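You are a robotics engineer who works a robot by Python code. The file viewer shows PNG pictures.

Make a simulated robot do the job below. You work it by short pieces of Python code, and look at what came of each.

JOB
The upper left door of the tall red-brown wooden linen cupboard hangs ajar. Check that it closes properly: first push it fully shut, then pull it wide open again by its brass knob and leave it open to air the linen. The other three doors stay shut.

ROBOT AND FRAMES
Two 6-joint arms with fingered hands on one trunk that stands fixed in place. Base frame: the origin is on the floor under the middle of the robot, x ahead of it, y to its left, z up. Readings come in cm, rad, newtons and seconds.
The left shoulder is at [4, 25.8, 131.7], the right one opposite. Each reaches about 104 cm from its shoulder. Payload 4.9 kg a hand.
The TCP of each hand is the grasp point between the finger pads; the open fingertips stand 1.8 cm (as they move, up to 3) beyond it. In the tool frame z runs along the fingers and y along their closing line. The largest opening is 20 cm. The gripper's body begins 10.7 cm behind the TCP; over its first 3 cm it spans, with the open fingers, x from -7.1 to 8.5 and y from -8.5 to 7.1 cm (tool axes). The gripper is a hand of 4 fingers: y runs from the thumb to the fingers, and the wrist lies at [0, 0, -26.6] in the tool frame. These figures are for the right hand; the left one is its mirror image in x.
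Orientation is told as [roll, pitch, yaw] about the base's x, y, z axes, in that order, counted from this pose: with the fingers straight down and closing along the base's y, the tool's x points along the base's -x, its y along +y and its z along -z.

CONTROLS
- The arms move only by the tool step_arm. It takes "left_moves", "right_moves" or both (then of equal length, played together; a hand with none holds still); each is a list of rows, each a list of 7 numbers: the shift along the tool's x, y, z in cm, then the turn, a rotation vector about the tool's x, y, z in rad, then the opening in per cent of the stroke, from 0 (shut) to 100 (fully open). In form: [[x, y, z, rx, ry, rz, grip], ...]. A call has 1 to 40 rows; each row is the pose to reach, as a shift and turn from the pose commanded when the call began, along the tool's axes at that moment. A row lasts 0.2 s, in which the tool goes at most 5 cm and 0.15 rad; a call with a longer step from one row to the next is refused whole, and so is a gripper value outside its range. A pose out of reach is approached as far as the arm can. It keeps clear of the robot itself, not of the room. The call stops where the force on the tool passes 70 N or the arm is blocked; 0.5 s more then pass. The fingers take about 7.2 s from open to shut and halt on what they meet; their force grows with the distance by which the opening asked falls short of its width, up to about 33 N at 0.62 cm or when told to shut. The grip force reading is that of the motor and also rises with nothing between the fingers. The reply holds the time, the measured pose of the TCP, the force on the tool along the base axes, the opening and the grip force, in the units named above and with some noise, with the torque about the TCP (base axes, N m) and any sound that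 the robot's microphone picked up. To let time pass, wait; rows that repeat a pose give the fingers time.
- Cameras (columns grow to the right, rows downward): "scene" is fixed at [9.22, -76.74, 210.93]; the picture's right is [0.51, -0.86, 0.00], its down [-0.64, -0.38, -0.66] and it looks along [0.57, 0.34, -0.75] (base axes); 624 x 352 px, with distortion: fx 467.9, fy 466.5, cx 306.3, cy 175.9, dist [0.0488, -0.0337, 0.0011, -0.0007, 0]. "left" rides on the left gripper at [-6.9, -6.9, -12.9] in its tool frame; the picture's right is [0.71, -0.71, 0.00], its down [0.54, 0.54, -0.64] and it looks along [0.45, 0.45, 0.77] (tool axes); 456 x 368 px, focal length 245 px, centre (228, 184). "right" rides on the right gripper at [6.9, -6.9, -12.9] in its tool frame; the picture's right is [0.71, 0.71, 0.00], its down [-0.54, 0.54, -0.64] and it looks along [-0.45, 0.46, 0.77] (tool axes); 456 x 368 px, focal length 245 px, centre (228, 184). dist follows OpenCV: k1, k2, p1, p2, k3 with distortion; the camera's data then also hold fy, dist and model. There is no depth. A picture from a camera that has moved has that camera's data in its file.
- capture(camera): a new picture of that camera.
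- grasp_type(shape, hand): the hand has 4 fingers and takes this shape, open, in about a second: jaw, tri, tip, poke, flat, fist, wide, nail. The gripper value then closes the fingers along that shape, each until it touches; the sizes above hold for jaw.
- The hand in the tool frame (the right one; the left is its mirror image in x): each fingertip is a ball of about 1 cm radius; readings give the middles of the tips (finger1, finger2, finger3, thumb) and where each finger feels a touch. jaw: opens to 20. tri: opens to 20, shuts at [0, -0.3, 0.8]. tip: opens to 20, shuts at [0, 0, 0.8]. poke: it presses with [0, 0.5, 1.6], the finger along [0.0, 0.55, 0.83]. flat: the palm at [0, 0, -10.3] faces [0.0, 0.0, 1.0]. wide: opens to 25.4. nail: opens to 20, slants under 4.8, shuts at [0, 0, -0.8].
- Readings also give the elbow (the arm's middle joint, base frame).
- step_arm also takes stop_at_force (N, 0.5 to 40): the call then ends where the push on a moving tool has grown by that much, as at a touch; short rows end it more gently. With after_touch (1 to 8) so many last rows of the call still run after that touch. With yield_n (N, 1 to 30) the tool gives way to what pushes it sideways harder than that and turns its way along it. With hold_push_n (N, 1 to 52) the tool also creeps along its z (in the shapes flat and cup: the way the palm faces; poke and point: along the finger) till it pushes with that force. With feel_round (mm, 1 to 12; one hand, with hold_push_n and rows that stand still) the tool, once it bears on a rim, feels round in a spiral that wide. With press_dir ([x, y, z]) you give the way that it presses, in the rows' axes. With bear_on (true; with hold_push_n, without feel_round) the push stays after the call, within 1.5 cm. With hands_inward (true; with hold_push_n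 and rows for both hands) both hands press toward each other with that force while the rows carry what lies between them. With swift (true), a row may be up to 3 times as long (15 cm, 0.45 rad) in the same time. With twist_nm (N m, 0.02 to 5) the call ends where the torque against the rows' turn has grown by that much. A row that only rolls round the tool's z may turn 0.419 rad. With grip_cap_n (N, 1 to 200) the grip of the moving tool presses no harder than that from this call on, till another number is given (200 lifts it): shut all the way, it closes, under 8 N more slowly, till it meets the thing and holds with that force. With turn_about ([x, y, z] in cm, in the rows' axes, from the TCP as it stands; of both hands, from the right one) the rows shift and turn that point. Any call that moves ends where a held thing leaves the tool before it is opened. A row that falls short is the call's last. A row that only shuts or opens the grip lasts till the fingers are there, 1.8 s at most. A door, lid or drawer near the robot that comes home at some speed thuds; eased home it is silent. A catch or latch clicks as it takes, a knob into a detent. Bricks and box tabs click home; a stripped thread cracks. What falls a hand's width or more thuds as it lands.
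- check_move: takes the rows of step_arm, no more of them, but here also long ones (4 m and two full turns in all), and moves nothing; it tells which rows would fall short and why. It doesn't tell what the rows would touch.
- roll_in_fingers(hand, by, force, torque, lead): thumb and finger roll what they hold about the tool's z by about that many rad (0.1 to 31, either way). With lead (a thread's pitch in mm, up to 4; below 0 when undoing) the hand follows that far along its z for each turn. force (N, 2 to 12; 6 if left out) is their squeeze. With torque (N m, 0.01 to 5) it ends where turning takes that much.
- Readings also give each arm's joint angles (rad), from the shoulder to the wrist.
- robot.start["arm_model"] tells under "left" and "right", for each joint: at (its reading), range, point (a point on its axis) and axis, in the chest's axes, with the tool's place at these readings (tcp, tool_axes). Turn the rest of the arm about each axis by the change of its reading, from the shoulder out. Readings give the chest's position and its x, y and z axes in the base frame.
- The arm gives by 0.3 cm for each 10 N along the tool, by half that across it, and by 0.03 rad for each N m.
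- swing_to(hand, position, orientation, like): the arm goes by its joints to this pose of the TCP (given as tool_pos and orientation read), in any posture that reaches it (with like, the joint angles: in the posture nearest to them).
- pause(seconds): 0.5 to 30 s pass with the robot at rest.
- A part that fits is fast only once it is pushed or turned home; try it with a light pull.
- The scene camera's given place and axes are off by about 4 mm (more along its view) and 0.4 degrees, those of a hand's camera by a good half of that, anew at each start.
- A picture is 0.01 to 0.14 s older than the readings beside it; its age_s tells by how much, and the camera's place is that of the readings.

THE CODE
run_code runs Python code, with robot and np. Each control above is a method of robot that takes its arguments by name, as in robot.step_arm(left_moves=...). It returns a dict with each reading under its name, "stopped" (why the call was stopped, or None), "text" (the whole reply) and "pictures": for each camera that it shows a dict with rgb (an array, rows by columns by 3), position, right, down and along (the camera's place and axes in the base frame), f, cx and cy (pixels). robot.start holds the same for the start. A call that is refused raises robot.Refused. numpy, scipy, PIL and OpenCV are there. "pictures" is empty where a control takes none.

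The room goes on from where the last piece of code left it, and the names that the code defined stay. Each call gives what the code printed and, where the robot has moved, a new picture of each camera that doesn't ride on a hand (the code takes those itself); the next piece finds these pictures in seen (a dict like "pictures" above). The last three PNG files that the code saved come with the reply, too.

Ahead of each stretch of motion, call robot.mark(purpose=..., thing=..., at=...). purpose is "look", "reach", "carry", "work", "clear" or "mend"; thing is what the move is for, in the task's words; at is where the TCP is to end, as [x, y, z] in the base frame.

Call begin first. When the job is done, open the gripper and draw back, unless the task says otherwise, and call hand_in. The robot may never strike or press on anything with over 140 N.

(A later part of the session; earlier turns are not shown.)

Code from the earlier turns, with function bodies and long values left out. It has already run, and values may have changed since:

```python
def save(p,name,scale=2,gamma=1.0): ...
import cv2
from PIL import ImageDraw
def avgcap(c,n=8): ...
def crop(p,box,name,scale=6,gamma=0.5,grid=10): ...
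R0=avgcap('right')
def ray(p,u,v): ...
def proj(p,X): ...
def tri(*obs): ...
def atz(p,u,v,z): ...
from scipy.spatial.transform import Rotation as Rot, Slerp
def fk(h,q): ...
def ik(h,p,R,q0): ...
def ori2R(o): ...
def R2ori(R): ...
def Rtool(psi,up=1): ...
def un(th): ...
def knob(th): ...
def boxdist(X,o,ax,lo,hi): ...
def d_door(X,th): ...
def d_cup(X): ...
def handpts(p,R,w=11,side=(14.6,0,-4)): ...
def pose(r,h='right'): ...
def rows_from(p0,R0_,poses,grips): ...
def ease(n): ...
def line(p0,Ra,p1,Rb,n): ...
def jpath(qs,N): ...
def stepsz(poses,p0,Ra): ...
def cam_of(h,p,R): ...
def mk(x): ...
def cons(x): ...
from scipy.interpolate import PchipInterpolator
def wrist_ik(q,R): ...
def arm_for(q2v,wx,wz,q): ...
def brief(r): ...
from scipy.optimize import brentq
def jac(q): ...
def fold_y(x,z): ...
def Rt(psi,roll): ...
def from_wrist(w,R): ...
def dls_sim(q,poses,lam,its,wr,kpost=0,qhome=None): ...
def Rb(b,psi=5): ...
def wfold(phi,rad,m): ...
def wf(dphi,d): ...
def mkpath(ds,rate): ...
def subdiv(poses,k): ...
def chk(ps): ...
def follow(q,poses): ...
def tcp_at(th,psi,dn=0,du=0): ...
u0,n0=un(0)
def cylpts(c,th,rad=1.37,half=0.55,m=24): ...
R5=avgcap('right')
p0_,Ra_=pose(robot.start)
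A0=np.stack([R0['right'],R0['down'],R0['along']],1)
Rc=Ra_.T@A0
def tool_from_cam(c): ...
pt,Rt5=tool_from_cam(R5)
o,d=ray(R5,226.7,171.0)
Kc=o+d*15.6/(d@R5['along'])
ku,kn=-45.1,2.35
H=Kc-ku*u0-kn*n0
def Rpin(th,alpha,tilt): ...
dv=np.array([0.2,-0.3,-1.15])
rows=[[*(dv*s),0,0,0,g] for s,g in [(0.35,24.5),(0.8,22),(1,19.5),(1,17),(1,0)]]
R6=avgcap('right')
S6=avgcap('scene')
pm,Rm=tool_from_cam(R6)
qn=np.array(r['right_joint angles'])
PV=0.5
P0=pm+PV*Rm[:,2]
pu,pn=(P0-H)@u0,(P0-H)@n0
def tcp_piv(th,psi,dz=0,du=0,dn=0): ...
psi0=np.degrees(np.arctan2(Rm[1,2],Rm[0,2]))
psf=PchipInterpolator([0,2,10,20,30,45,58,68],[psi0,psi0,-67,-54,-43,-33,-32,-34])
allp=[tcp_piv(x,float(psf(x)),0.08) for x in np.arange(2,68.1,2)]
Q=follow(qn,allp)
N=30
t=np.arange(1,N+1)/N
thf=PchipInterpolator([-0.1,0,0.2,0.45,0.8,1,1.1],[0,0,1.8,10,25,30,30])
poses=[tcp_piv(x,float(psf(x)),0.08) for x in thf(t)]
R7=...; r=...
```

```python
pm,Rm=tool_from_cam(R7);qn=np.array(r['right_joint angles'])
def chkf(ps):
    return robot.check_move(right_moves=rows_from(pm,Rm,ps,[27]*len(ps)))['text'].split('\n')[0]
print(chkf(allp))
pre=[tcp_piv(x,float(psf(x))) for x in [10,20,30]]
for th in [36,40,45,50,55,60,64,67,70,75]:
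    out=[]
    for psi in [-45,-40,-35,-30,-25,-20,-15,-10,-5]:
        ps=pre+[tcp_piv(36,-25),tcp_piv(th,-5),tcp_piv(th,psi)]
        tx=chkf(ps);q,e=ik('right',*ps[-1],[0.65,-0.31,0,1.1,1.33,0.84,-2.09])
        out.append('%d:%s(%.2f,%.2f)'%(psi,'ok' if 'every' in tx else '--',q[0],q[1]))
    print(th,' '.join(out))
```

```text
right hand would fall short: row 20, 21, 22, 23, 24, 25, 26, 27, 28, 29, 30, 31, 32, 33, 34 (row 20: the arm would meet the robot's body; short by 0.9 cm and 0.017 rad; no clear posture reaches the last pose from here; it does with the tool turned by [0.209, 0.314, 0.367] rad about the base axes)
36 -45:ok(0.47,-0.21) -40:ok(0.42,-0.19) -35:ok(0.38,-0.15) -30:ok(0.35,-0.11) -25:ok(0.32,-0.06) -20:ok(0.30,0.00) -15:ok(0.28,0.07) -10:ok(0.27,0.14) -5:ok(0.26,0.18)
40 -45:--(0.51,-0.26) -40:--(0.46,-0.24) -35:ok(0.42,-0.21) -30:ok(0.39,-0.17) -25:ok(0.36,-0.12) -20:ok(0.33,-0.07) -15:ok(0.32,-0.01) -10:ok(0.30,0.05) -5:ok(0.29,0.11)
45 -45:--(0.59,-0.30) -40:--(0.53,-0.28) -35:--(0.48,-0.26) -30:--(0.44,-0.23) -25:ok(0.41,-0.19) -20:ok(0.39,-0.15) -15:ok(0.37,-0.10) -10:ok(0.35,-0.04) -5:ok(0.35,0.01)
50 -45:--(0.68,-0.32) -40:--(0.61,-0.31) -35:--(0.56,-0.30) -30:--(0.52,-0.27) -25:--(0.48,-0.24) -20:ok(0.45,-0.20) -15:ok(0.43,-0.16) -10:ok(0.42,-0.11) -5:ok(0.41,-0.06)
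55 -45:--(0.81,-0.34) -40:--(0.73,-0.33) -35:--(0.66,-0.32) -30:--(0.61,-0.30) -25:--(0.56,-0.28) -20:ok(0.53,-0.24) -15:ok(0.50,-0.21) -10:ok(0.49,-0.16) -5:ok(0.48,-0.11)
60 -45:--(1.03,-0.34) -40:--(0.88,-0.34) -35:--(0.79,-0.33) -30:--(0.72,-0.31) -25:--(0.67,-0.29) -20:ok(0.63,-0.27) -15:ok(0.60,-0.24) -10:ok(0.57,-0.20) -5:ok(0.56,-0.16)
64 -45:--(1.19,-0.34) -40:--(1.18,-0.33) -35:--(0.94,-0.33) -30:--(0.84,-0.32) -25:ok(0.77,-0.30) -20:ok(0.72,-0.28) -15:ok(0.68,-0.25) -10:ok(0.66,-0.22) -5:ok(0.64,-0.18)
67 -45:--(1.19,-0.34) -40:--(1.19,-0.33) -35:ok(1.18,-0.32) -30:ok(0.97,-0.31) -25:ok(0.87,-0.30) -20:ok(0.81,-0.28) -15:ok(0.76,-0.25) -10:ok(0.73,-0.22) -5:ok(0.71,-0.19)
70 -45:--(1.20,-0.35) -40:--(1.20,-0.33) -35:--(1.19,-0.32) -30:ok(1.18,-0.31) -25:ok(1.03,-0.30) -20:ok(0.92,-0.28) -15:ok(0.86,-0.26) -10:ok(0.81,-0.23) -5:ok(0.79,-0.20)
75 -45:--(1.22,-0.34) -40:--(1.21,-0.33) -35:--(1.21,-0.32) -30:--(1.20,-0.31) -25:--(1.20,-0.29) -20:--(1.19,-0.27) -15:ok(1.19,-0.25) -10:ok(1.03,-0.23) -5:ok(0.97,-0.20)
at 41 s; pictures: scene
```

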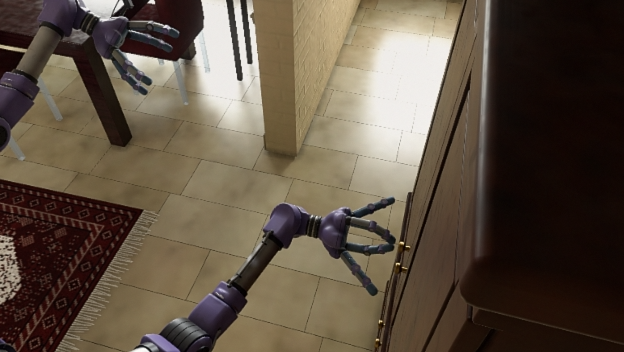

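```python
def tcp_t(th,al,tilt,du=0,dn=0,pv=0.45):
    u,n=un(th);R=Rpin(th,al,tilt);return H+(ku+du)*u+(kn+dn)*n-pv*R[:,2],R
H[2]=109.95
for tilt in [0,0.15,0.3,0.45]:
    out=[]
    for th in [40,45,50,55,60,64]:
        lo,hi=60,125
        for _ in range(6):
            al=(lo+hi)/2
            ps=[tcp_t(10,20,tilt),tcp_t(25,60,tilt),tcp_t(36,95,tilt),tcp_t(th,th+70,tilt),tcp_t(th,al,tilt)]
            if 'every' in chkf(ps): hi=al
            else: lo=al
        q,e=ik('right',*tcp_t(th,hi,tilt),[0.65,-0.31,0,1.1,1.33,0.84,-2.09])
        out.append('%d:%.0f(%.2f,%.3f,q7 %.2f)'%(th,hi,q[0],q[1],q[6]))
    print(tilt,' '.join(out))
    print('   shut pose',ik('right',*tcp_t(0,0,tilt),qn)[0])
```

```text
0 40:80(0.41,-0.203,q7 -2.34) 45:92(0.42,-0.212,q7 -2.38) 50:103(0.46,-0.224,q7 -2.40) 55:111(0.52,-0.240,q7 -2.37) 60:116(0.61,-0.265,q7 -2.22) 64:116(0.74,-0.295,q7 -2.00)
   shut pose [ 0.75  0.18  0.    0.97  1.35  1.44 -2.15]
0.15 40:125(0.30,0.089,q7 -3.00) 45:125(0.35,0.029,q7 -3.00) 50:125(0.42,-0.049,q7 -3.00) 55:110(0.56,-0.252,q7 -2.62) 60:115(0.65,-0.276,q7 -2.47) 64:116(0.76,-0.301,q7 -2.26)
   shut pose [ 0.75  0.18  0.    0.97  1.35  1.44 -2.3 ]
0.3 40:125(0.34,0.095,q7 -3.00) 45:125(0.39,0.036,q7 -3.00) 50:125(0.46,-0.045,q7 -3.00) 55:125(0.54,-0.123,q7 -3.00) 60:125(0.63,-0.195,q7 -2.86) 64:125(0.73,-0.243,q7 -2.64)
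   shut pose [ 0.75  0.18  0.    0.97  1.35  1.44 -2.45]
0.45 40:125(0.39,0.106,q7 -3.00) 45:125(0.44,0.048,q7 -3.00) 50:125(0.51,-0.026,q7 -3.00) 55:125(0.60,-0.110,q7 -3.00) 60:125(0.69,-0.177,q7 -2.91) 64:125(0.77,-0.227,q7 -2.73)
   shut pose [ 0.75  0.18  0.    0.97  1.35  1.44 -2.6 ]
at 41 s; pictures: scene
```

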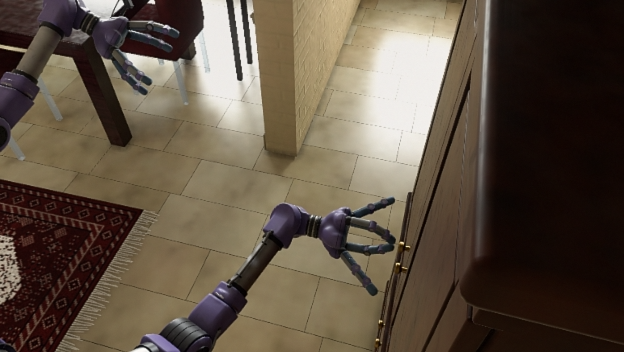

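```python
pm,Rm=tool_from_cam(avgcap('right',12))
p6,R6_=tool_from_cam(R6);Rg=Rtool(-75.1,1);pg=p6+0.92*Rg[:,2]+[0,0,0.03]
print('face distance from TCP',1.85+(pg-pt)@n0)
ss=[0.01,0.04,0.08,0.14,0.22,0.34,0.52,0.72,0.89,0.98,1.0]
poses=[(pm+(pg-pm)*s,Rg) for s in ss]+[(pg,Rg)]
gr=[24]*len(ss)+[0]
robot.mark(purpose='mend',thing='brass knob of the upper left door',at=pg.tolist())
r=robot.step_arm(right_moves=rows_from(pm,Rm,poses,gr),grip_cap_n=200);brief(r)
R8=avgcap('right');S8=avgcap('scene');crop(R8,(160,100,300,230),'a.png',7,0.7,10);crop(S8,(375,230,435,290),'b.png',14,0.6,5)
print(pg,tool_from_cam(R8)[0])
```

```text
face distance from TCP 2.134871587472878
stopped None t 45.6
  right_tool_pos [78.27, -63.3, 110.07]
  right_orientation [1.567, 0.001, -2.879]
  right_wrist_force [3.6, -3.8, -0.1]
  right_wrist_torque [-0.04, -0.01, -0.04]
  right_gripper_width 2.13
  right_gripper_force 32.7
  right_fingertips [[13.03, -0.02, -0.14], [0.07, 1.49, 0.55], [-12.98, -0.06, -0.27], [0.04, -1.56, 0.5]]
  right_joint angles [0.766, 0.188, 0.0, 0.941, 1.361, 1.421, -2.133]
  right_elbow [31.83, -32.99, 107.45]
 * right_touch: [-, [-0.07, 1.09, 0.54], -, [-0.09, -1.39, 0.27]]
 * right joints allow a turn about the tool's z of: [5.061, -0.873]
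 * stops so far: 1
[ 78.26 -63.17 110.01] [ 78.25 -63.37 109.91]
at 46 s; pictures: scene, a.png, b.png
```

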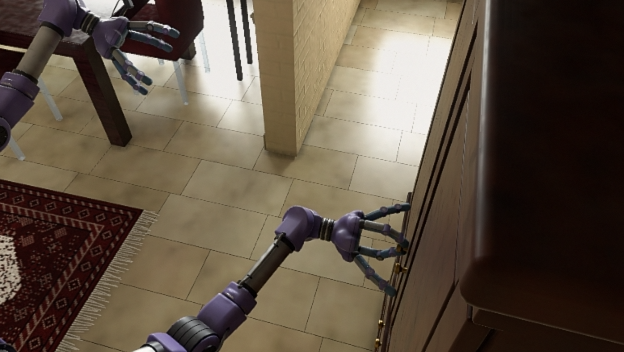

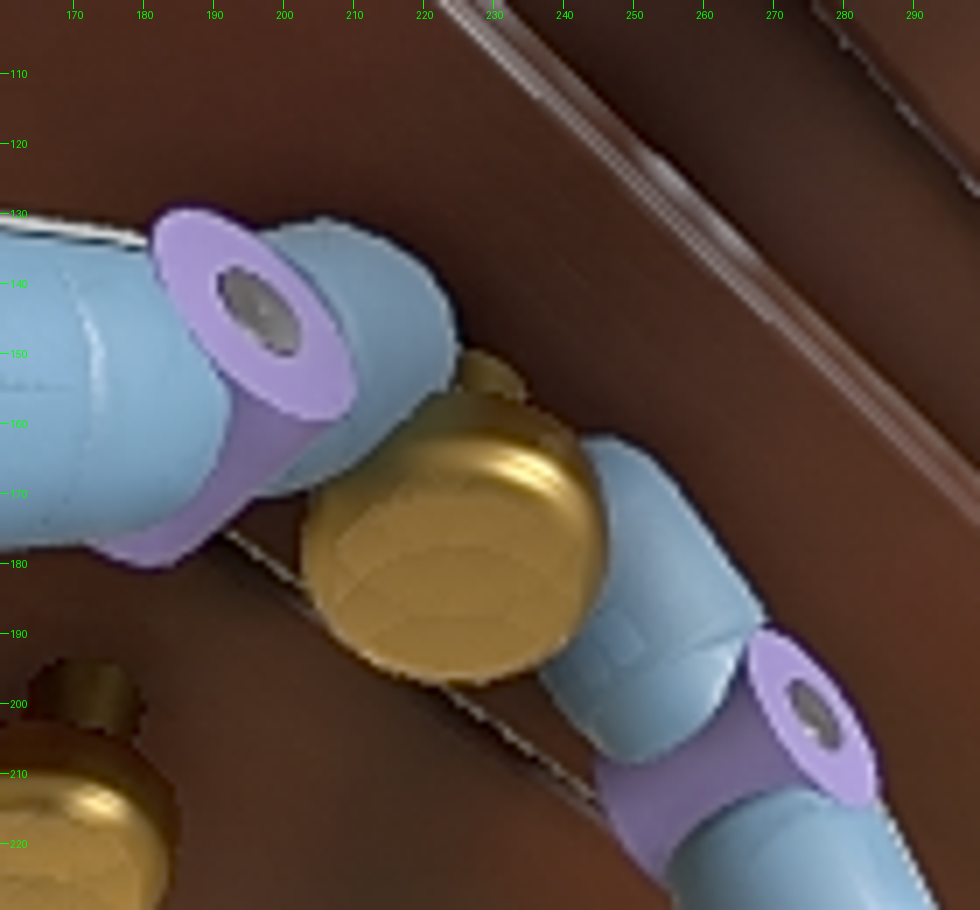

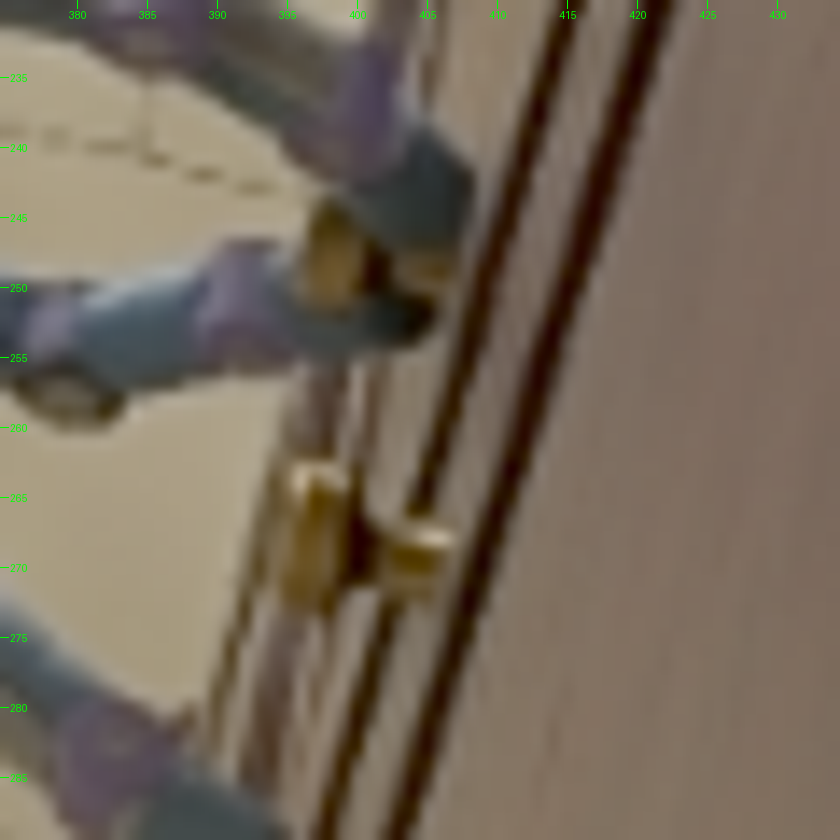

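```python
pm,Rm=tool_from_cam(R8);pm=0.5*(pm+pg);qn=np.array(r['right_joint angles'])
PV=0.52;P0=pm+PV*Rm[:,2];H[2]=P0[2]
ths=brentq(lambda t:(P0-H)@un(t)[1]-1.1,-3,5);pu,pn=(P0-H)@un(ths)[0]+0.05,1.1;print(ths,pu)
psi0=np.degrees(np.arctan2(Rm[1,2],Rm[0,2]))
psf=PchipInterpolator([0,2,10,20,30,40],[psi0,psi0,-67,-54,-42.5,-32])
N=32;t=np.arange(1,N+1)/N
thf=PchipInterpolator([-0.1,0,0.15,0.4,0.8,1,1.1],[ths,ths,2.6,13,34,40,40])
poses=[tcp_piv(x,float(psf(x))) for x in thf(t)]
print(stepsz(poses,pm,Rm),min((p+R@[-14,0,0]-Kc)@n0+2.27 for p,R in poses));c=chkf(poses);print(c)
if 'every' in c:
    robot.mark(purpose='work',thing='pull the upper left door open by its brass knob',at=poses[-1][0].tolist())
    r=robot.step_arm(right_moves=rows_from(pm,Rm,poses,[0]*N),grip_cap_n=15);brief(r);cmd=poses[-1]
    R9=avgcap('right',12);S9=avgcap('scene');L9=avgcap('left');crop(R9,(160,100,300,230),'a.png',7,0.7,10);save(R9,'r.png',2,0.7);save(L9,'l.png',2,0.7)
    print(cmd[0],tool_from_cam(R9)[0])
```

```text
0.6492481157319664 -44.87585604070126
(np.float64(1.4114084108171485), 0.04045320460940969) 2.050399881263789
every row is in reach
stopped None t 52.5
  right_tool_pos [82.01, -33.59, 110.0]
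  right_orientation [1.575, -0.005, -2.134]
  right_wrist_force [4.5, -2.1, 1.7]
  right_wrist_torque [0.01, -0.02, -0.02]
  right_gripper_width 1.81
  right_gripper_force 15.1
  right_fingertips [[11.59, -0.02, 0.57], [0.03, 1.2, 0.57], [-11.6, 0.0, 0.57], [-0.03, -1.31, 0.52]]
  right_joint angles [0.393, -0.155, 0.0, 1.543, 1.724, 0.77, -2.391]
  right_elbow [21.07, -20.09, 98.72]
 * right_touch: [-, [0.13, 0.72, 0.21], -, [0.01, -0.77, 0.09]]
 * right joints allow a turn about the tool's z of: [5.411, -0.524]
 * stops so far: 1
[ 81.65 -33.48 109.96] [ 81.69 -33.57 110.06]
at 52 s; pictures: scene, a.png, r.png, l.png
```

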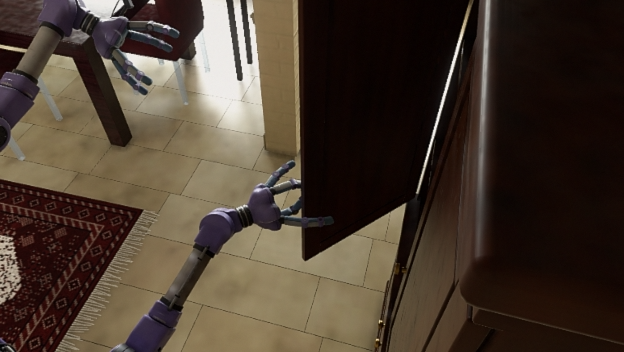

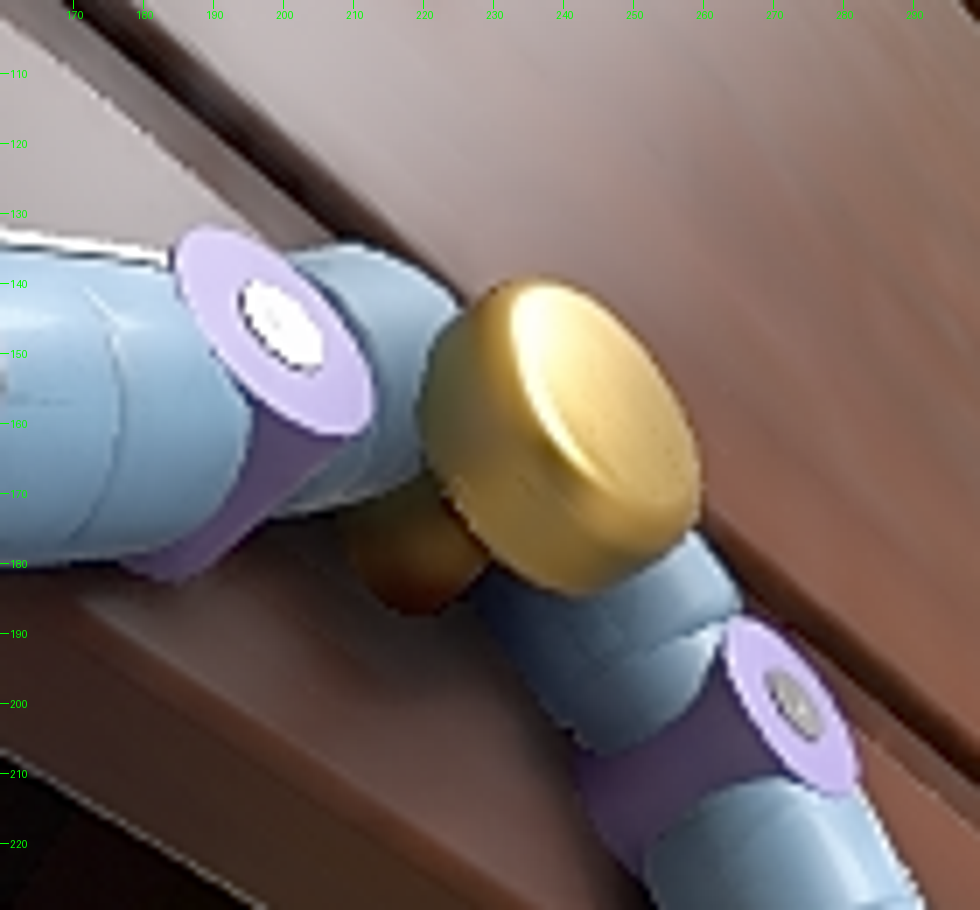

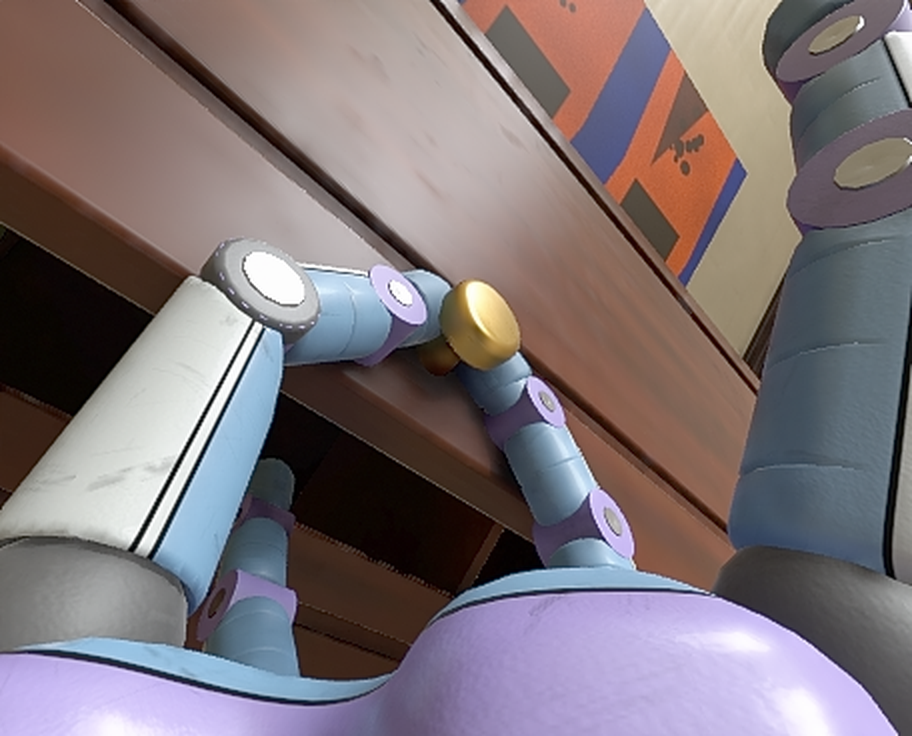

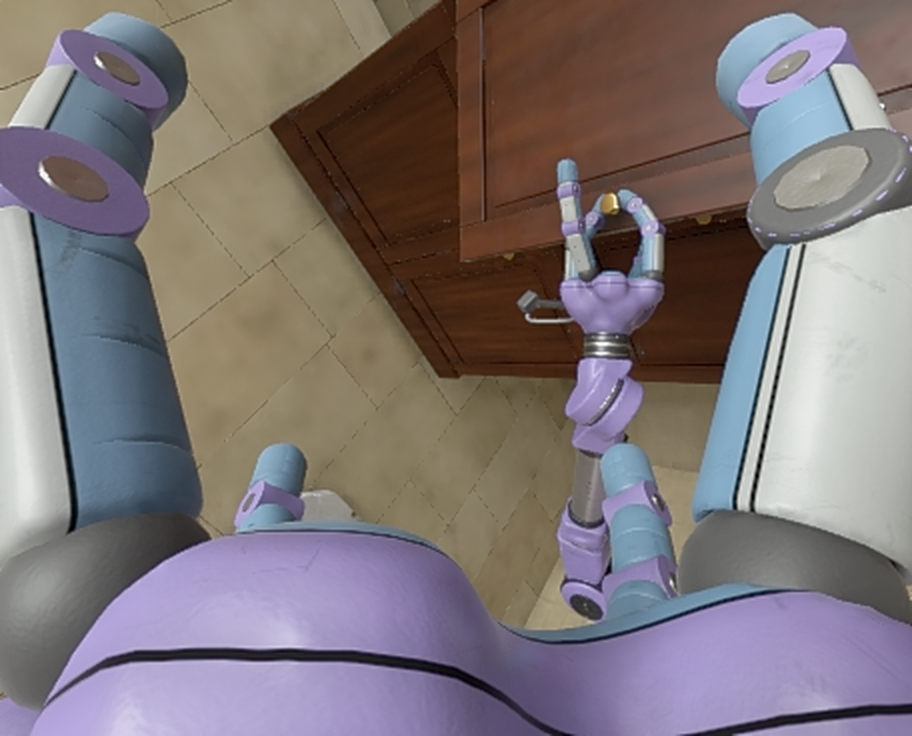

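```python
def knob_model(c,th,rad=1.4,half=0.62,re=0.28):
    u,n=un(th);a=np.linspace(0,2*np.pi,72,endpoint=False);dirs=np.outer(np.cos(a),u)+np.outer(np.sin(a),[0,0,1]);L=[]
    for sg in (1,-1):
        for b in np.linspace(0,np.pi/2,5): L.append(c+dirs*(rad-re+re*np.cos(b))+sg*n*(half-re+re*np.sin(b)))
    return np.concatenate(L)
def overlay(cam,c,th,name,box=(150,100,310,240),sc=7,hh=2.3,edge=3.1):
    im=crop(cam,box,name,sc,0.7,10);d=ImageDraw.Draw(im);u,n=un(th)
    T=lambda uv:[((x-box[0]+.5)*sc,(y-box[1]+.5)*sc) for x,y in uv]
    hull=cv2.convexHull(proj(cam,knob_model(c,th)).astype(np.float32))[:,0];d.line(T(np.r_[hull,hull[:1]]),fill=(255,0,0))
    a=np.linspace(0,2*np.pi,30);d.line(T(proj(cam,c-hh*n+0.62*(np.outer(np.cos(a),u)+np.outer(np.sin(a),[0,0,1])))),fill=(0,255,255))
    for dn in (0,1.8): d.line(T(proj(cam,[c-(hh+dn)*n-edge*u+[0,0,z] for z in (-8,8)])),fill=(0,255,0))
    im.save(name)
pm,Rm=tool_from_cam(R9);o,d=ray(R9,239.4,162)
for dep in [15.2,15.4,15.6,15.8]:
    X=o+d*dep/(d@R9['along']);uv=proj(R9,knob_model(X,40));print(dep,X,Rm.T@(X-pm),np.ptp(uv,axis=0),'radius',np.linalg.norm((X-H)[:2]))
K9=o+d*15.6/(d@R9['along']);overlay(R9,K9,40,'a.png')
o,d=ray(R5,226.7,171.0);overlay(R5,o+d*15.9/(d@R5['along']),0,'b.png')
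print(atz(S9,305,260.5,77.8))
```

```text
15.2 [ 82.04 -32.32 109.82] [ 1.24 -0.24 -0.37] [41.94 46.02] radius 45.596808916679535
15.4 [ 82.14 -32.47 109.91] [ 1.17 -0.15 -0.21] [41.4  45.41] radius 45.437973859373166
15.6 [ 82.24 -32.62 110.  ] [ 1.09 -0.06 -0.04] [40.86 44.83] radius 45.27930182645544
15.8 [ 82.34 -32.77 110.09] [1.02 0.03 0.12] [40.34 44.26] radius 45.120794537803754
[ 78.51 -35.09  77.8 ]
at 52 s; pictures: a.png, b.png
```

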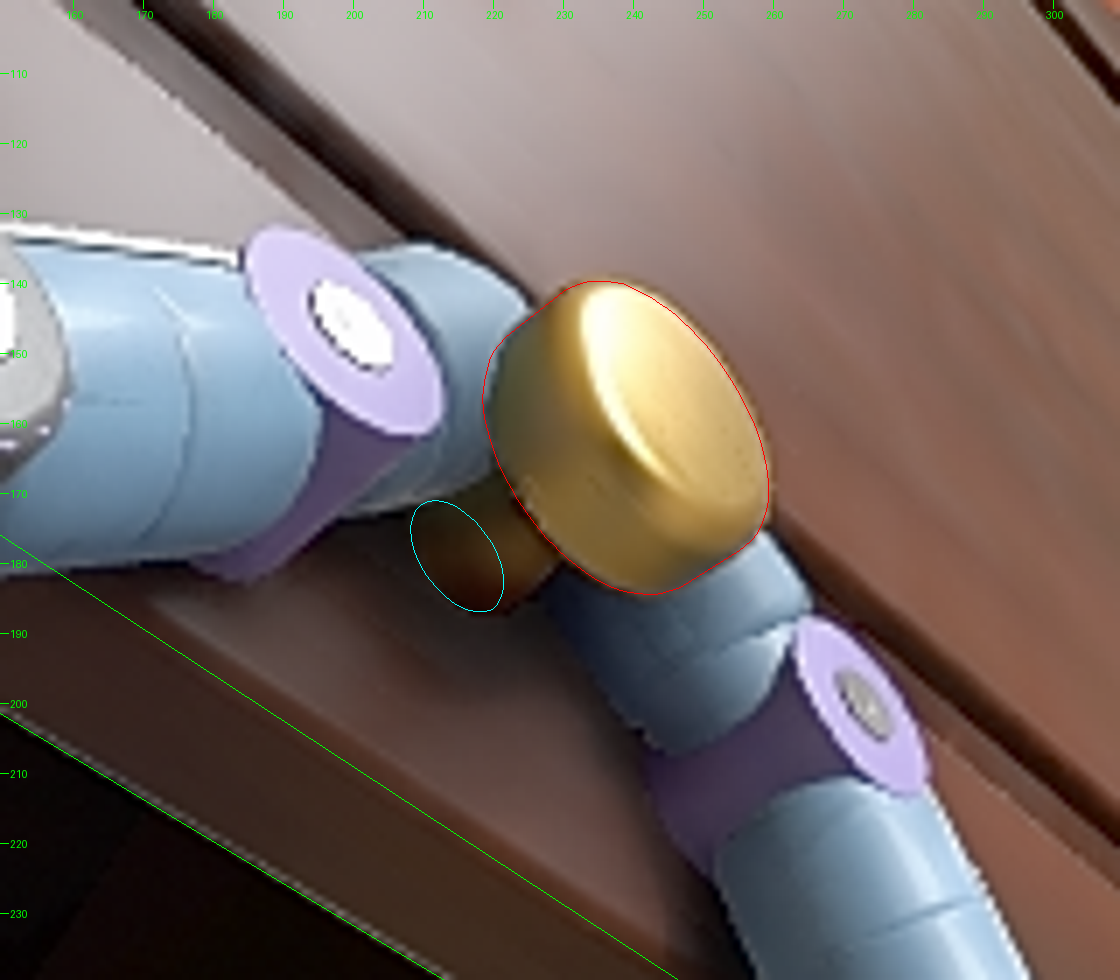

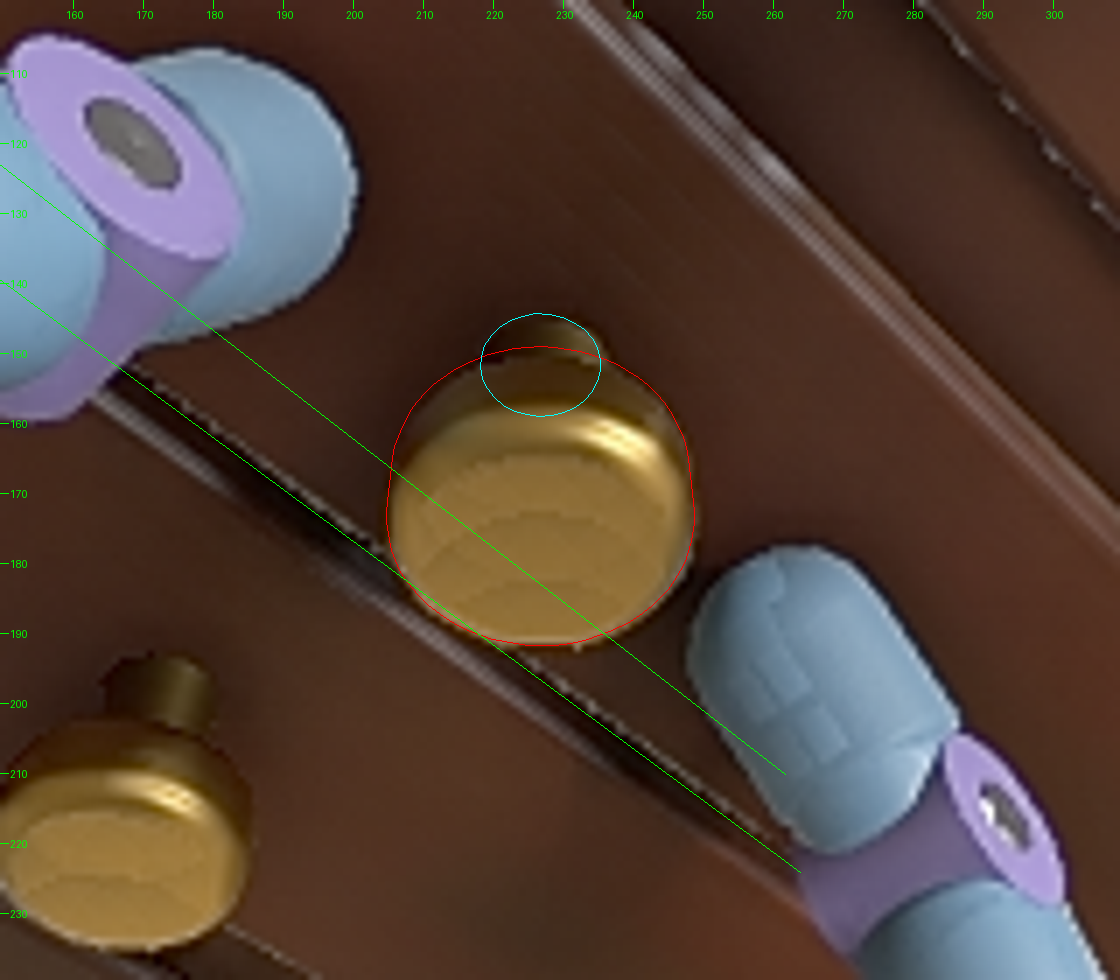

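```python
H[2]=110.0;kn=2.3
def door_from(X):
    th=brentq(lambda t:(X-H)@un(t)[1]-kn,-5,100);return th,(X-H)@un(th)[0]
th9,ku=door_from(K9);ku+=0.03;print(th9,ku)
qn=np.array(r['right_joint angles']);pm=0.5*(pm+cmd[0])
u,n=un(th9);C0=pm+0.6*Rm[:,2];du0,dn0=(C0-knob(th9))@u,(C0-knob(th9))@n;al0=np.degrees(np.arctan2(Rm[1,2],Rm[0,2]))+75.2+th9;print(du0,dn0,al0)
N=14;i=np.arange(1,N+1)
sm=lambda a,b:(lambda t:t*t*(3-2*t))(np.clip((i-a)/(b-a),0,1))
poses=[tcp_t(th9,al0+(106-al0)*c,0,du0+(-1.25-du0)*a,dn0+(0.15-dn0)*b,0.6) for a,b,c in zip(sm(1,10),sm(3.5,10),sm(5,14))]
Q=follow(qn,poses);print(Q[-1]);print(stepsz(poses,pm,Rm))
fut=[tcp_t(th,al,0,du,0.1,0.6) for th,al,du in [(45,109,-1.3),(50,112,-1.4),(55,116,-1.5),(58,119,-1.55),(61,121,-1.6),(64,122,-1.65),(68,124,-1.7),(72,126,-1.8),(74,128,-1.85)]]
print(follow(Q[-1,:7],fut));print(chkf(poses+fut));c=chkf(poses);print(c)
if 'every' in c:
    robot.mark(purpose='reach',thing='head of the brass knob of the upper left door',at=poses[-1][0].tolist())
    r=robot.step_arm(right_moves=rows_from(pm,Rm,poses,[20]*10+[19,18,17,16]));brief(r);cmd=poses[-1]
    R10=avgcap('right',12);pm,Rm=tool_from_cam(R10);overlay(R10,K9,40,'a.png',hh=2.2);print(cmd[0],pm)
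```

```text
39.856556358902886 -45.190848885124325
0.43295715678264335 -1.1314170919761404 82.771536109483
[ 0.26  0.06  0.    1.74  2.68  0.53 -2.92  0.  ]
(np.float64(0.37968236773984565), 0.06729080134908948)
[[ 0.32 -0.07  0.    1.66  2.48  0.52 -2.86  0.  ]
 [ 0.38 -0.17  0.    1.56  2.26  0.5  -2.73  0.  ]
 [ 0.46 -0.23  0.    1.43  2.05  0.49 -2.57  0.  ]
 [ 0.51 -0.25  0.    1.35  1.95  0.48 -2.47  0.  ]
 [ 0.57 -0.28  0.    1.24  1.79  0.5  -2.33  0.  ]
 [ 0.65 -0.3   0.    1.1   1.59  0.55 -2.16  0.  ]
 [ 0.78 -0.31  0.    0.88  1.38  0.63 -1.95  0.  ]
 [ 0.98 -0.31  0.    0.53  1.16  0.74 -1.71  0.  ]
 [ 1.18 -0.31  0.    0.17  1.    0.81 -1.47  0.22]]
right hand would fall short: row 17, 18, 19, 20, 21, 22, 23 (row 17: the arm would meet the robot's body; short by 2.5 cm and 0.017 rad; no clear posture reaches the last pose from here)
every row is in reach
stopped None t 56.6
  right_tool_pos [80.59, -31.72, 109.98]
  right_orientation [1.565, 0.001, -1.73]
  right_wrist_force [0.0, 0.5, -0.5]
  right_wrist_torque [0.02, 0.01, -0.01]
  right_gripper_width 3.18
  right_gripper_force 0.1
  right_fingertips [[14.29, 0.02, -1.1], [0.0, 2.5, 0.83], [-14.57, -0.05, -1.34], [-0.05, -2.56, 0.85]]
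  right_joint angles [0.262, 0.051, 0.0, 1.737, 2.676, 0.536, -2.929]
  right_elbow [17.0, -27.74, 96.61]
 * right joints allow a turn about the tool's z of: [5.934, 0.0]
 * stops so far: 1
[ 80.6  -31.87 110.  ] [ 80.65 -31.63 110.05]
at 57 s; pictures: scene, a.png
```

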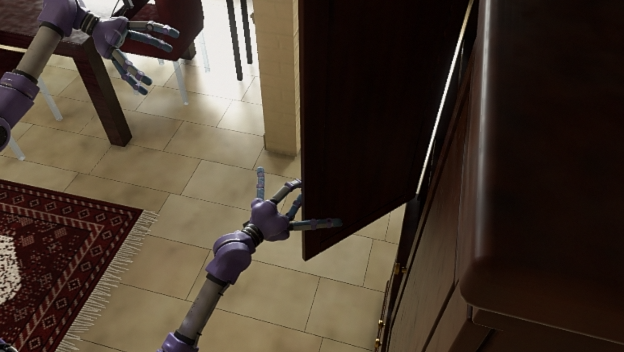

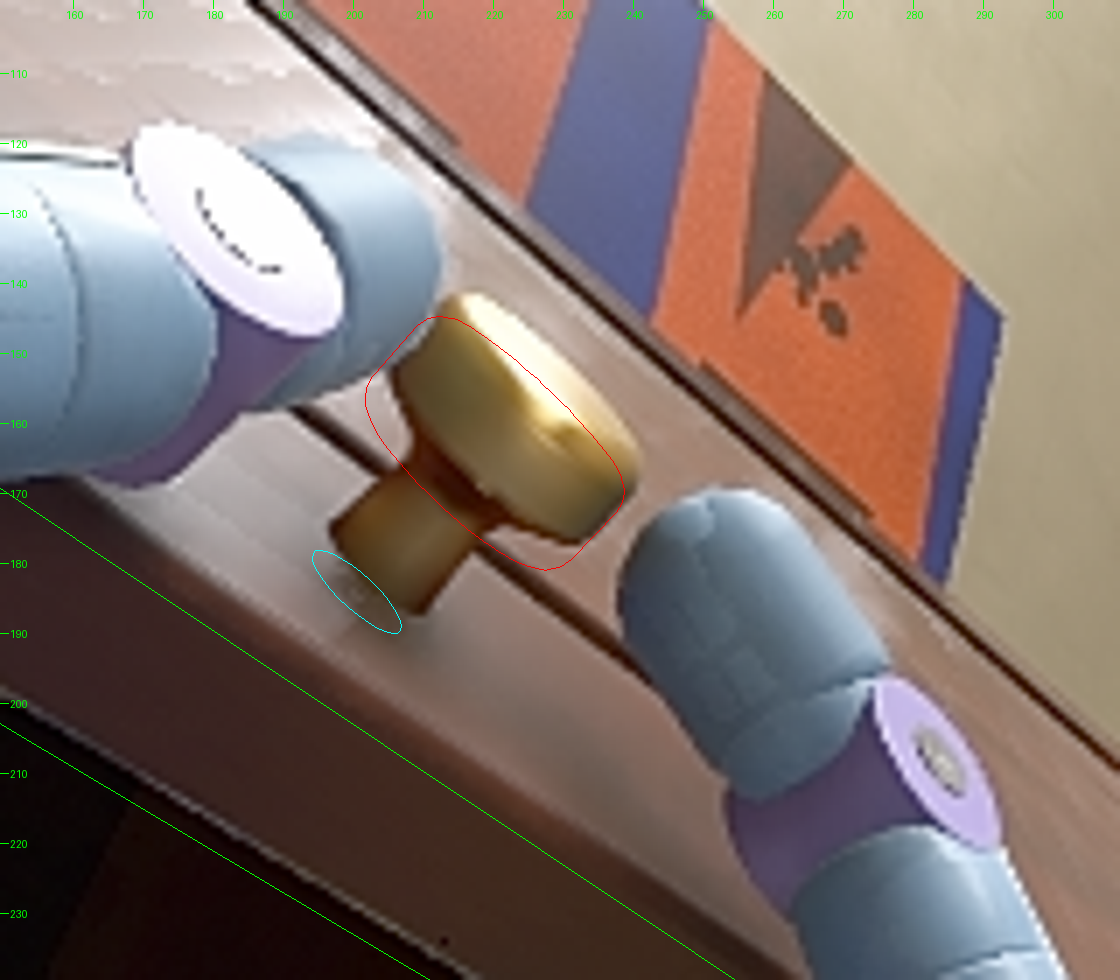

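```python
o,d=ray(R10,223.0,159.7)
for dep in [17.4,17.6,17.8,18.0]:
    X=o+d*dep/(d@R10['along']);uv=proj(R10,knob_model(X,40,half=0.58));print(dep,X,Rm.T@(X-pm),np.ptp(uv,axis=0),door_from(X))
K10=o+d*17.7/(d@R10['along']);th10,ku10=door_from(K10);u,n=un(th10);C0=pm+0.6*Rm[:,2];print(th10,ku10,(C0-K10)@u,(C0-K10)@n)
for tilt in [0,0.12]:
  for du in [-1.3,-1.8]:
    out=[]
    for th in [46,50,54,58,61,64,67,70]:
        lo,hi=90,135
        for _ in range(7):
            al=(lo+hi)/2
            ps=[tcp_t(th,th+66,0,du,0.1,0.6),tcp_t(th,al,tilt,du,0.1,0.6)]
            if 'every' in chkf(ps): hi=al
            else: lo=al
        q,e=ik('right',*tcp_t(th,hi,tilt,du,0.1,0.6),[0.65,-0.31,0,1.1,1.33,0.84,-2.09])
        out.append('%d:%.1f(%.2f,%.3f)'%(th,hi,q[0],q[1]))
    print(tilt,du,' '.join(out))
```

```text
17.4 [ 82.12 -32.18 109.86] [-0.31 -0.19  1.55] [37.05 36.24] (40.300492779326284, np.float64(-45.52992357455915))
17.6 [ 82.27 -32.29 109.94] [-0.4  -0.11  1.71] [36.63 35.82] (40.25913184103034, np.float64(-45.34516356651001))
17.8 [ 82.43 -32.4  110.01] [-0.48 -0.03  1.88] [36.21 35.42] (40.21743401395589, np.float64(-45.16041385749971))
18.0 [ 82.58 -32.5  110.09] [-0.56  0.05  2.04] [35.81 35.02] (40.17539519096255, np.float64(-44.975674574446536))
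40.23832529374119 -45.25278741674103 -1.2705502999014513 0.08395076794419391
0 -1.3 46:99.1(0.37,-0.206) 50:106.9(0.40,-0.218) 54:113.6(0.45,-0.232) 58:119.2(0.51,-0.247) 61:122.0(0.57,-0.263) 64:123.8(0.65,-0.280) 67:121.6(0.77,-0.310) 70:113.2(1.18,-0.336)
0 -1.8 46:100.9(0.35,-0.198) 50:108.6(0.38,-0.211) 54:115.3(0.43,-0.226) 58:120.9(0.50,-0.242) 61:123.8(0.55,-0.259) 64:125.5(0.63,-0.278) 67:124.8(0.73,-0.303) 70:113.2(1.18,-0.343)
0.12 -1.3 46:99.1(0.40,-0.211) 50:107.2(0.43,-0.220) 54:114.6(0.47,-0.228) 58:120.6(0.53,-0.240) 61:123.4(0.59,-0.257) 64:124.5(0.66,-0.280) 67:123.0(0.77,-0.308) 70:111.1(1.22,-0.345)
0.12 -1.8 46:100.9(0.38,-0.204) 50:109.0(0.41,-0.213) 54:116.7(0.46,-0.218) 58:123.0(0.51,-0.228) 61:126.2(0.56,-0.245) 64:127.6(0.63,-0.268) 67:126.6(0.73,-0.299) 70:111.1(1.22,-0.352)
at 57 s; pictures: scene
```

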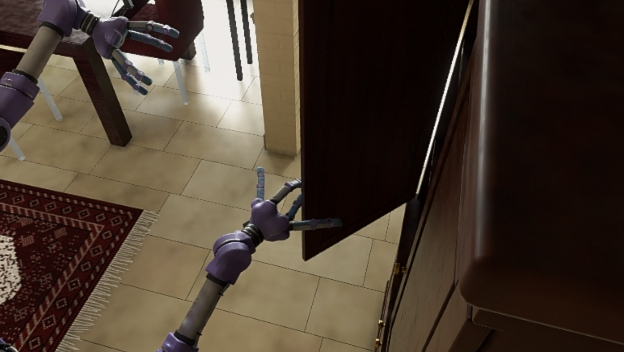

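```python
ku=-45.22
pg=pm+0.13*n+0.05*u+[0,0,-0.05]
robot.mark(purpose='reach',thing='head of the brass knob of the upper left door',at=pg.tolist())
r=robot.step_arm(right_moves=rows_from(pm,Rm,[(pg,Rm)]*2,[13,0]),grip_cap_n=10);brief(r)
R11=avgcap('right',12);p11,R11_=tool_from_cam(R11);overlay(R11,K10,40.2,'a.png',hh=2.2);print(pg,p11)
```

```text
stopped None t 58.2
  right_tool_pos [80.62, -31.6, 110.04]
  right_orientation [1.565, 0.001, -1.73]
  right_wrist_force [-1.6, 1.5, 0.8]
  right_wrist_torque [0.04, -0.02, 0.03]
  right_gripper_width 1.94
  right_gripper_force 5.7
  right_fingertips [[13.06, -0.04, -0.08], [-0.02, 1.9, 0.73], [-13.19, -0.02, -0.17], [-0.06, -1.85, 0.69]]
  right_joint angles [0.264, 0.049, 0.0, 1.733, 2.674, 0.534, -2.929]
  right_elbow [16.6, -27.63, 96.61]
 * right_touch: [-, [-0.16, 1.22, 1.08], -, [-0.22, -1.16, 1.0]]
 * right joints allow a turn about the tool's z of: [5.934, 0.0]
 * stops so far: 1
[ 80.75 -31.53 110.  ] [ 80.61 -31.71 109.89]
at 58 s; pictures: scene, a.png
```

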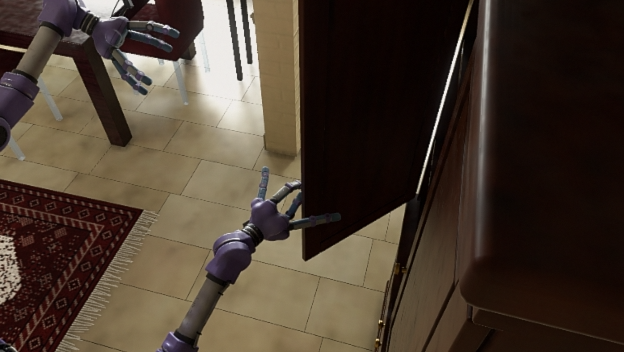

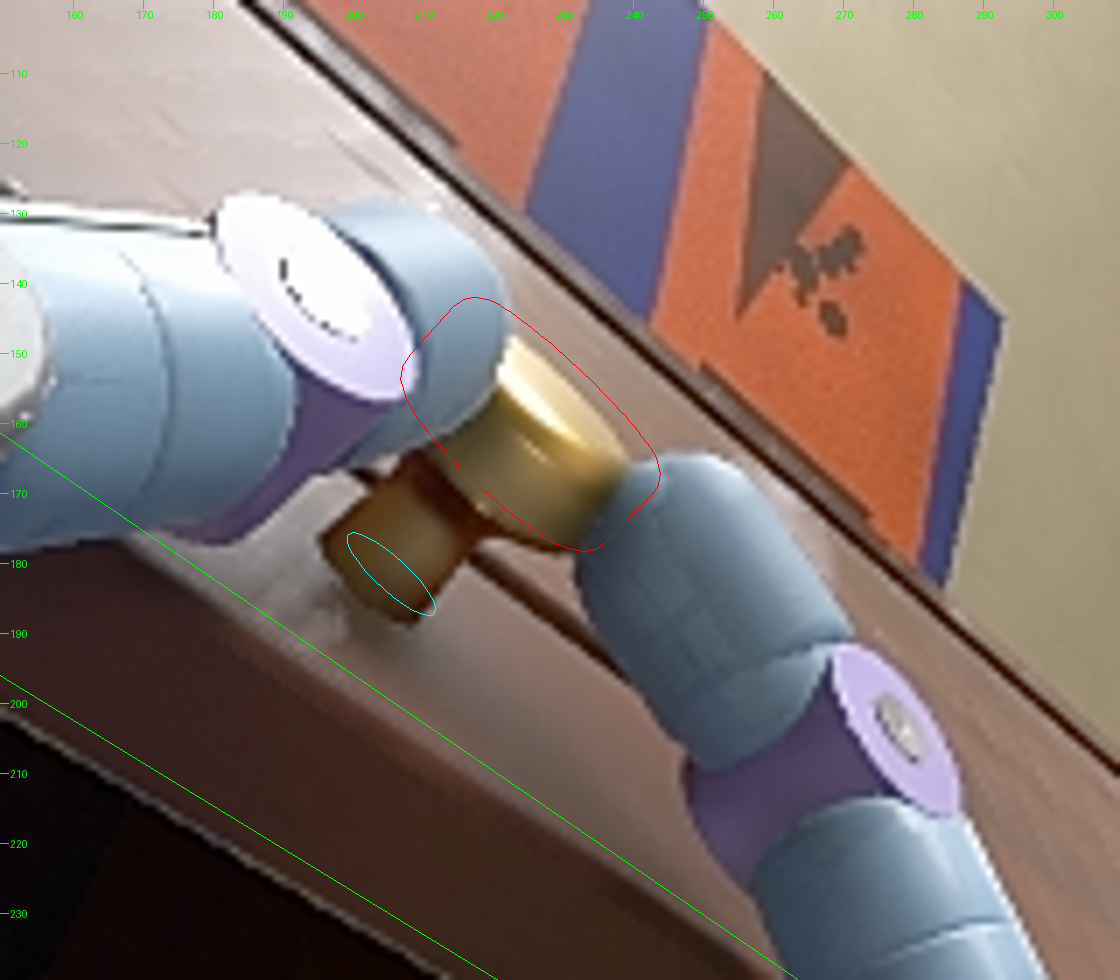

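```python
ths=40.2;al0=np.degrees(np.arctan2(Rm[1,2],Rm[0,2]))+75.2+ths;print(al0)
alf=PchipInterpolator([ths,46,50,54,58,61,64,67,70,74],[al0,109,112.3,116.6,121.5,124.5,126.5,126.8,127,129])
duf=PchipInterpolator([ths,50,58,64,74],[-1.22,-1.3,-1.6,-1.8,-1.85])
def far(th): return tcp_t(th,float(alf(th)),0,float(duf(th)),0.2,0.6)
pm,Rm=far(ths);print(pm)
N=22
poses=[far(ths+(58-ths)*s) for s in ease(N)]
print(stepsz(poses,pm,Rm));print(chkf(poses+[far(x) for x in np.arange(59,74,1.)]));c=chkf(poses);print(c)
if 'every' in c:
    robot.mark(purpose='work',thing='pull the upper left door wide open by its brass knob',at=poses[-1][0].tolist())
    r=robot.step_arm(right_moves=rows_from(pm,Rm,poses,[0]*N));brief(r);cmd=poses[-1]
    R12=avgcap('right',6);L12=avgcap('left');S12=avgcap('scene');crop(R12,(150,100,310,240),'a.png',7,0.7,10);save(L12,'l.png',2,0.7);print(cmd[0],tool_from_cam(R12)[0])
```

```text
106.32515996156371
[ 80.76 -31.58 110.  ]
(np.float64(0.9842729616612591), 0.008367442027105432)
right hand would fall short: row 15, 16, 17, 18, 19, 20, 21, 22, 23, 24, 25, 26, 27, 28, 29, 30, 31, 32, 33, 34, 35, 36, 37 (row 15: the arm would meet the robot's body; short by 0.6 cm and 0.0 rad; another posture of the arm reaches the last pose)
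right hand would fall short: row 15, 16, 17, 18, 19, 20, 21, 22 (row 15: the arm would meet the robot's body; short by 0.6 cm and 0.0 rad; no clear posture reaches the last pose from here; it does with the tool turned by [0.052, 0.262, 0.0] rad about the base axes)
at 58 s; pictures: scene
```

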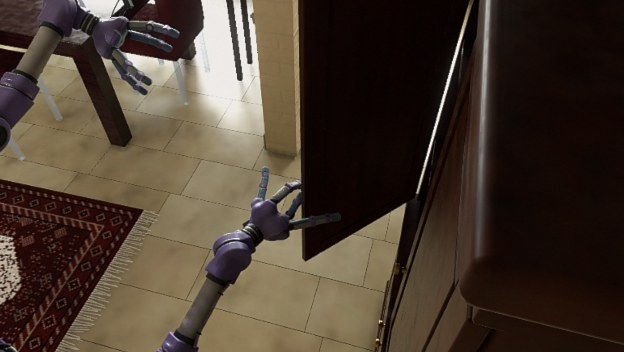

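```python
import re
def firstfail(ps):
    tx=chkf(ps)
    if 'every' in tx: return None,''
    m=re.search(r'\(row (\d+): ([^;]*);',tx);return int(m.group(1))-1,m.group(2)
B=[]
for wz in [110,116,122]:
  for wx in [57,61,65,69,72]:
    Rr=Rtool(-22,1)
    ys=np.arange(-22,-2.4,0.5)[:39]
    ps=[from_wrist([wx,y,wz],Rr) for y in ys]
    k,why=firstfail(ps)
    if k is None: print(wx,wz,'free');continue
    q,e=ik('right',*ps[k-1],[0.65,-0.31,0,1.1,1.33,0.84,-2.09]);print(wx,wz,ys[k-1],why,q[:4].round(3).tolist(),round(e,2))
    if 'body' in why: B.append(q[:4])
```

```text
57 110 -19.5 the arm would meet the robot's body [0.326, -0.167, 0.0, 1.636] 0.0
61 110 -17.0 the arm would meet the robot's body [0.434, -0.199, 0.0, 1.473] 0.0
65 110 -13.5 the arm would meet the robot's body [0.554, -0.239, 0.0, 1.278] 0.0
69 110 -8.5 the arm would meet the robot's body [0.707, -0.287, 0.0, 1.014] 0.0
72 110 free
57 116 -19.0 the arm would meet the robot's body [0.386, -0.195, 0.0, 1.708] 0.0
61 116 -16.5 the arm would meet the robot's body [0.487, -0.226, 0.0, 1.547] 0.0
65 116 -13.5 the arm would meet the robot's body [0.599, -0.255, 0.0, 1.36] 0.0
69 116 -9.0 the arm would meet the robot's body [0.736, -0.296, 0.0, 1.117] 0.0
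72 116 -4.5 the arm would meet the robot's body [0.881, -0.329, 0.0, 0.855] 0.0
57 122 -18.5 the arm would meet the robot's body [0.465, -0.222, 0.0, 1.757] 0.0
61 122 -16.0 the arm would meet the robot's body [0.559, -0.25, 0.0, 1.595] 0.0
65 122 -13.0 the arm would meet the robot's body [0.664, -0.276, 0.0, 1.409] 0.0
69 122 -9.0 the arm would meet the robot's body [0.791, -0.307, 0.0, 1.179] 0.0
72 122 -5.0 the arm would meet the robot's body [0.919, -0.334, 0.0, 0.942] 0.0
at 58 s; pictures: scene
```

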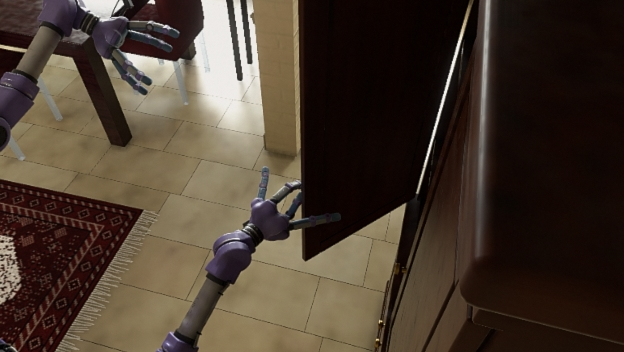

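```python
yb=np.poly1d(np.polyfit([53,57,61,65,69,72],[-21.4,-19.5,-17.0,-13.6,-8.7,-3.5],3))
def al_need(th,du,mar=0.15):
    def f(al):
        p,R=tcp_t(th,al,0,du,0.2,0.6);w=p-26.57*R[:,2];return w[1]-yb(w[0])+mar
    return brentq(f,85,150)
for du in [-1.3,-1.8,-2.1]: print(du,[(th,round(al_need(th,du),1)) for th in [46,50,54,58,61,64,67,70]])
duf=PchipInterpolator([ths,48,54,58,63,75],[-1.22,-1.3,-1.55,-1.75,-1.9,-1.9])
for off in [0,0.7,1.4,2.1]:
    alf=PchipInterpolator([ths,46,50,54,58,61,64,67,70,74],np.r_[al0,109,np.array([113,119,124.5,127.3,128.5,128.5,128.5,129.5])+off])
    ps=[far(x) for x in np.arange(42,75.1,1.)];k,why=firstfail(ps);print(off,None if k is None else 42+k,why)
```

```text
Traceback (most recent call last):
  File "code51", line 7, in <module>
    for du in [-1.3,-1.8,-2.1]: print(du,[(th,round(al_need(th,du),1)) for th in [46,50,54,58,61,64,67,70]])
                                                    ~~~~~~~^^^^^^^
  File "code51", line 6, in al_need
    return brentq(f,85,150)
ValueError: f(a) and f(b) must have different signs
at 58 s; pictures: none, as the robot has not moved
```

```python
for du in [-1.3,-1.8,-2.1]:
    o=[]
    for th in [46,50,54,58,61,64,67,70]:
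        try:o.append((th,round(al_need(th,du),1)))
        except ValueError:pass
    print(du,o)
duf=PchipInterpolator([ths,48,54,58,63,75],[-1.22,-1.3,-1.55,-1.75,-1.9,-1.9])
for off in [-1.4,-0.7,0,0.7,1.4,2.1]:
    alf=PchipInterpolator([ths,46,50,54,58,61,64,67,70,74],np.r_[al0,109,np.array([113,119,124.5,127.3,128.5,128.5,128.5,129.5])+off])
    ps=[far(x) for x in np.arange(42,75.1,1.)];k,why=firstfail(ps);print(off,None if k is None else 42+k,why)
```

```text
-1.3 [(46, 102.9), (50, 110.9), (54, 117.7), (58, 123.1), (61, 125.9)]
-1.8 [(46, 104.2), (50, 112.3), (54, 119.1), (58, 124.7), (61, 127.7)]
-2.1 [(46, 105.0), (50, 113.0), (54, 120.0), (58, 125.6), (61, 128.7)]
-1.4 56 the arm would meet the robot's body
-0.7 61 the arm would meet the robot's body
0 63 the arm would meet the robot's body
0.7 66 the arm would meet the robot's body
1.4 75 the arm is stretched
2.1 75 the arm is stretched
at 58 s; pictures: scene
```

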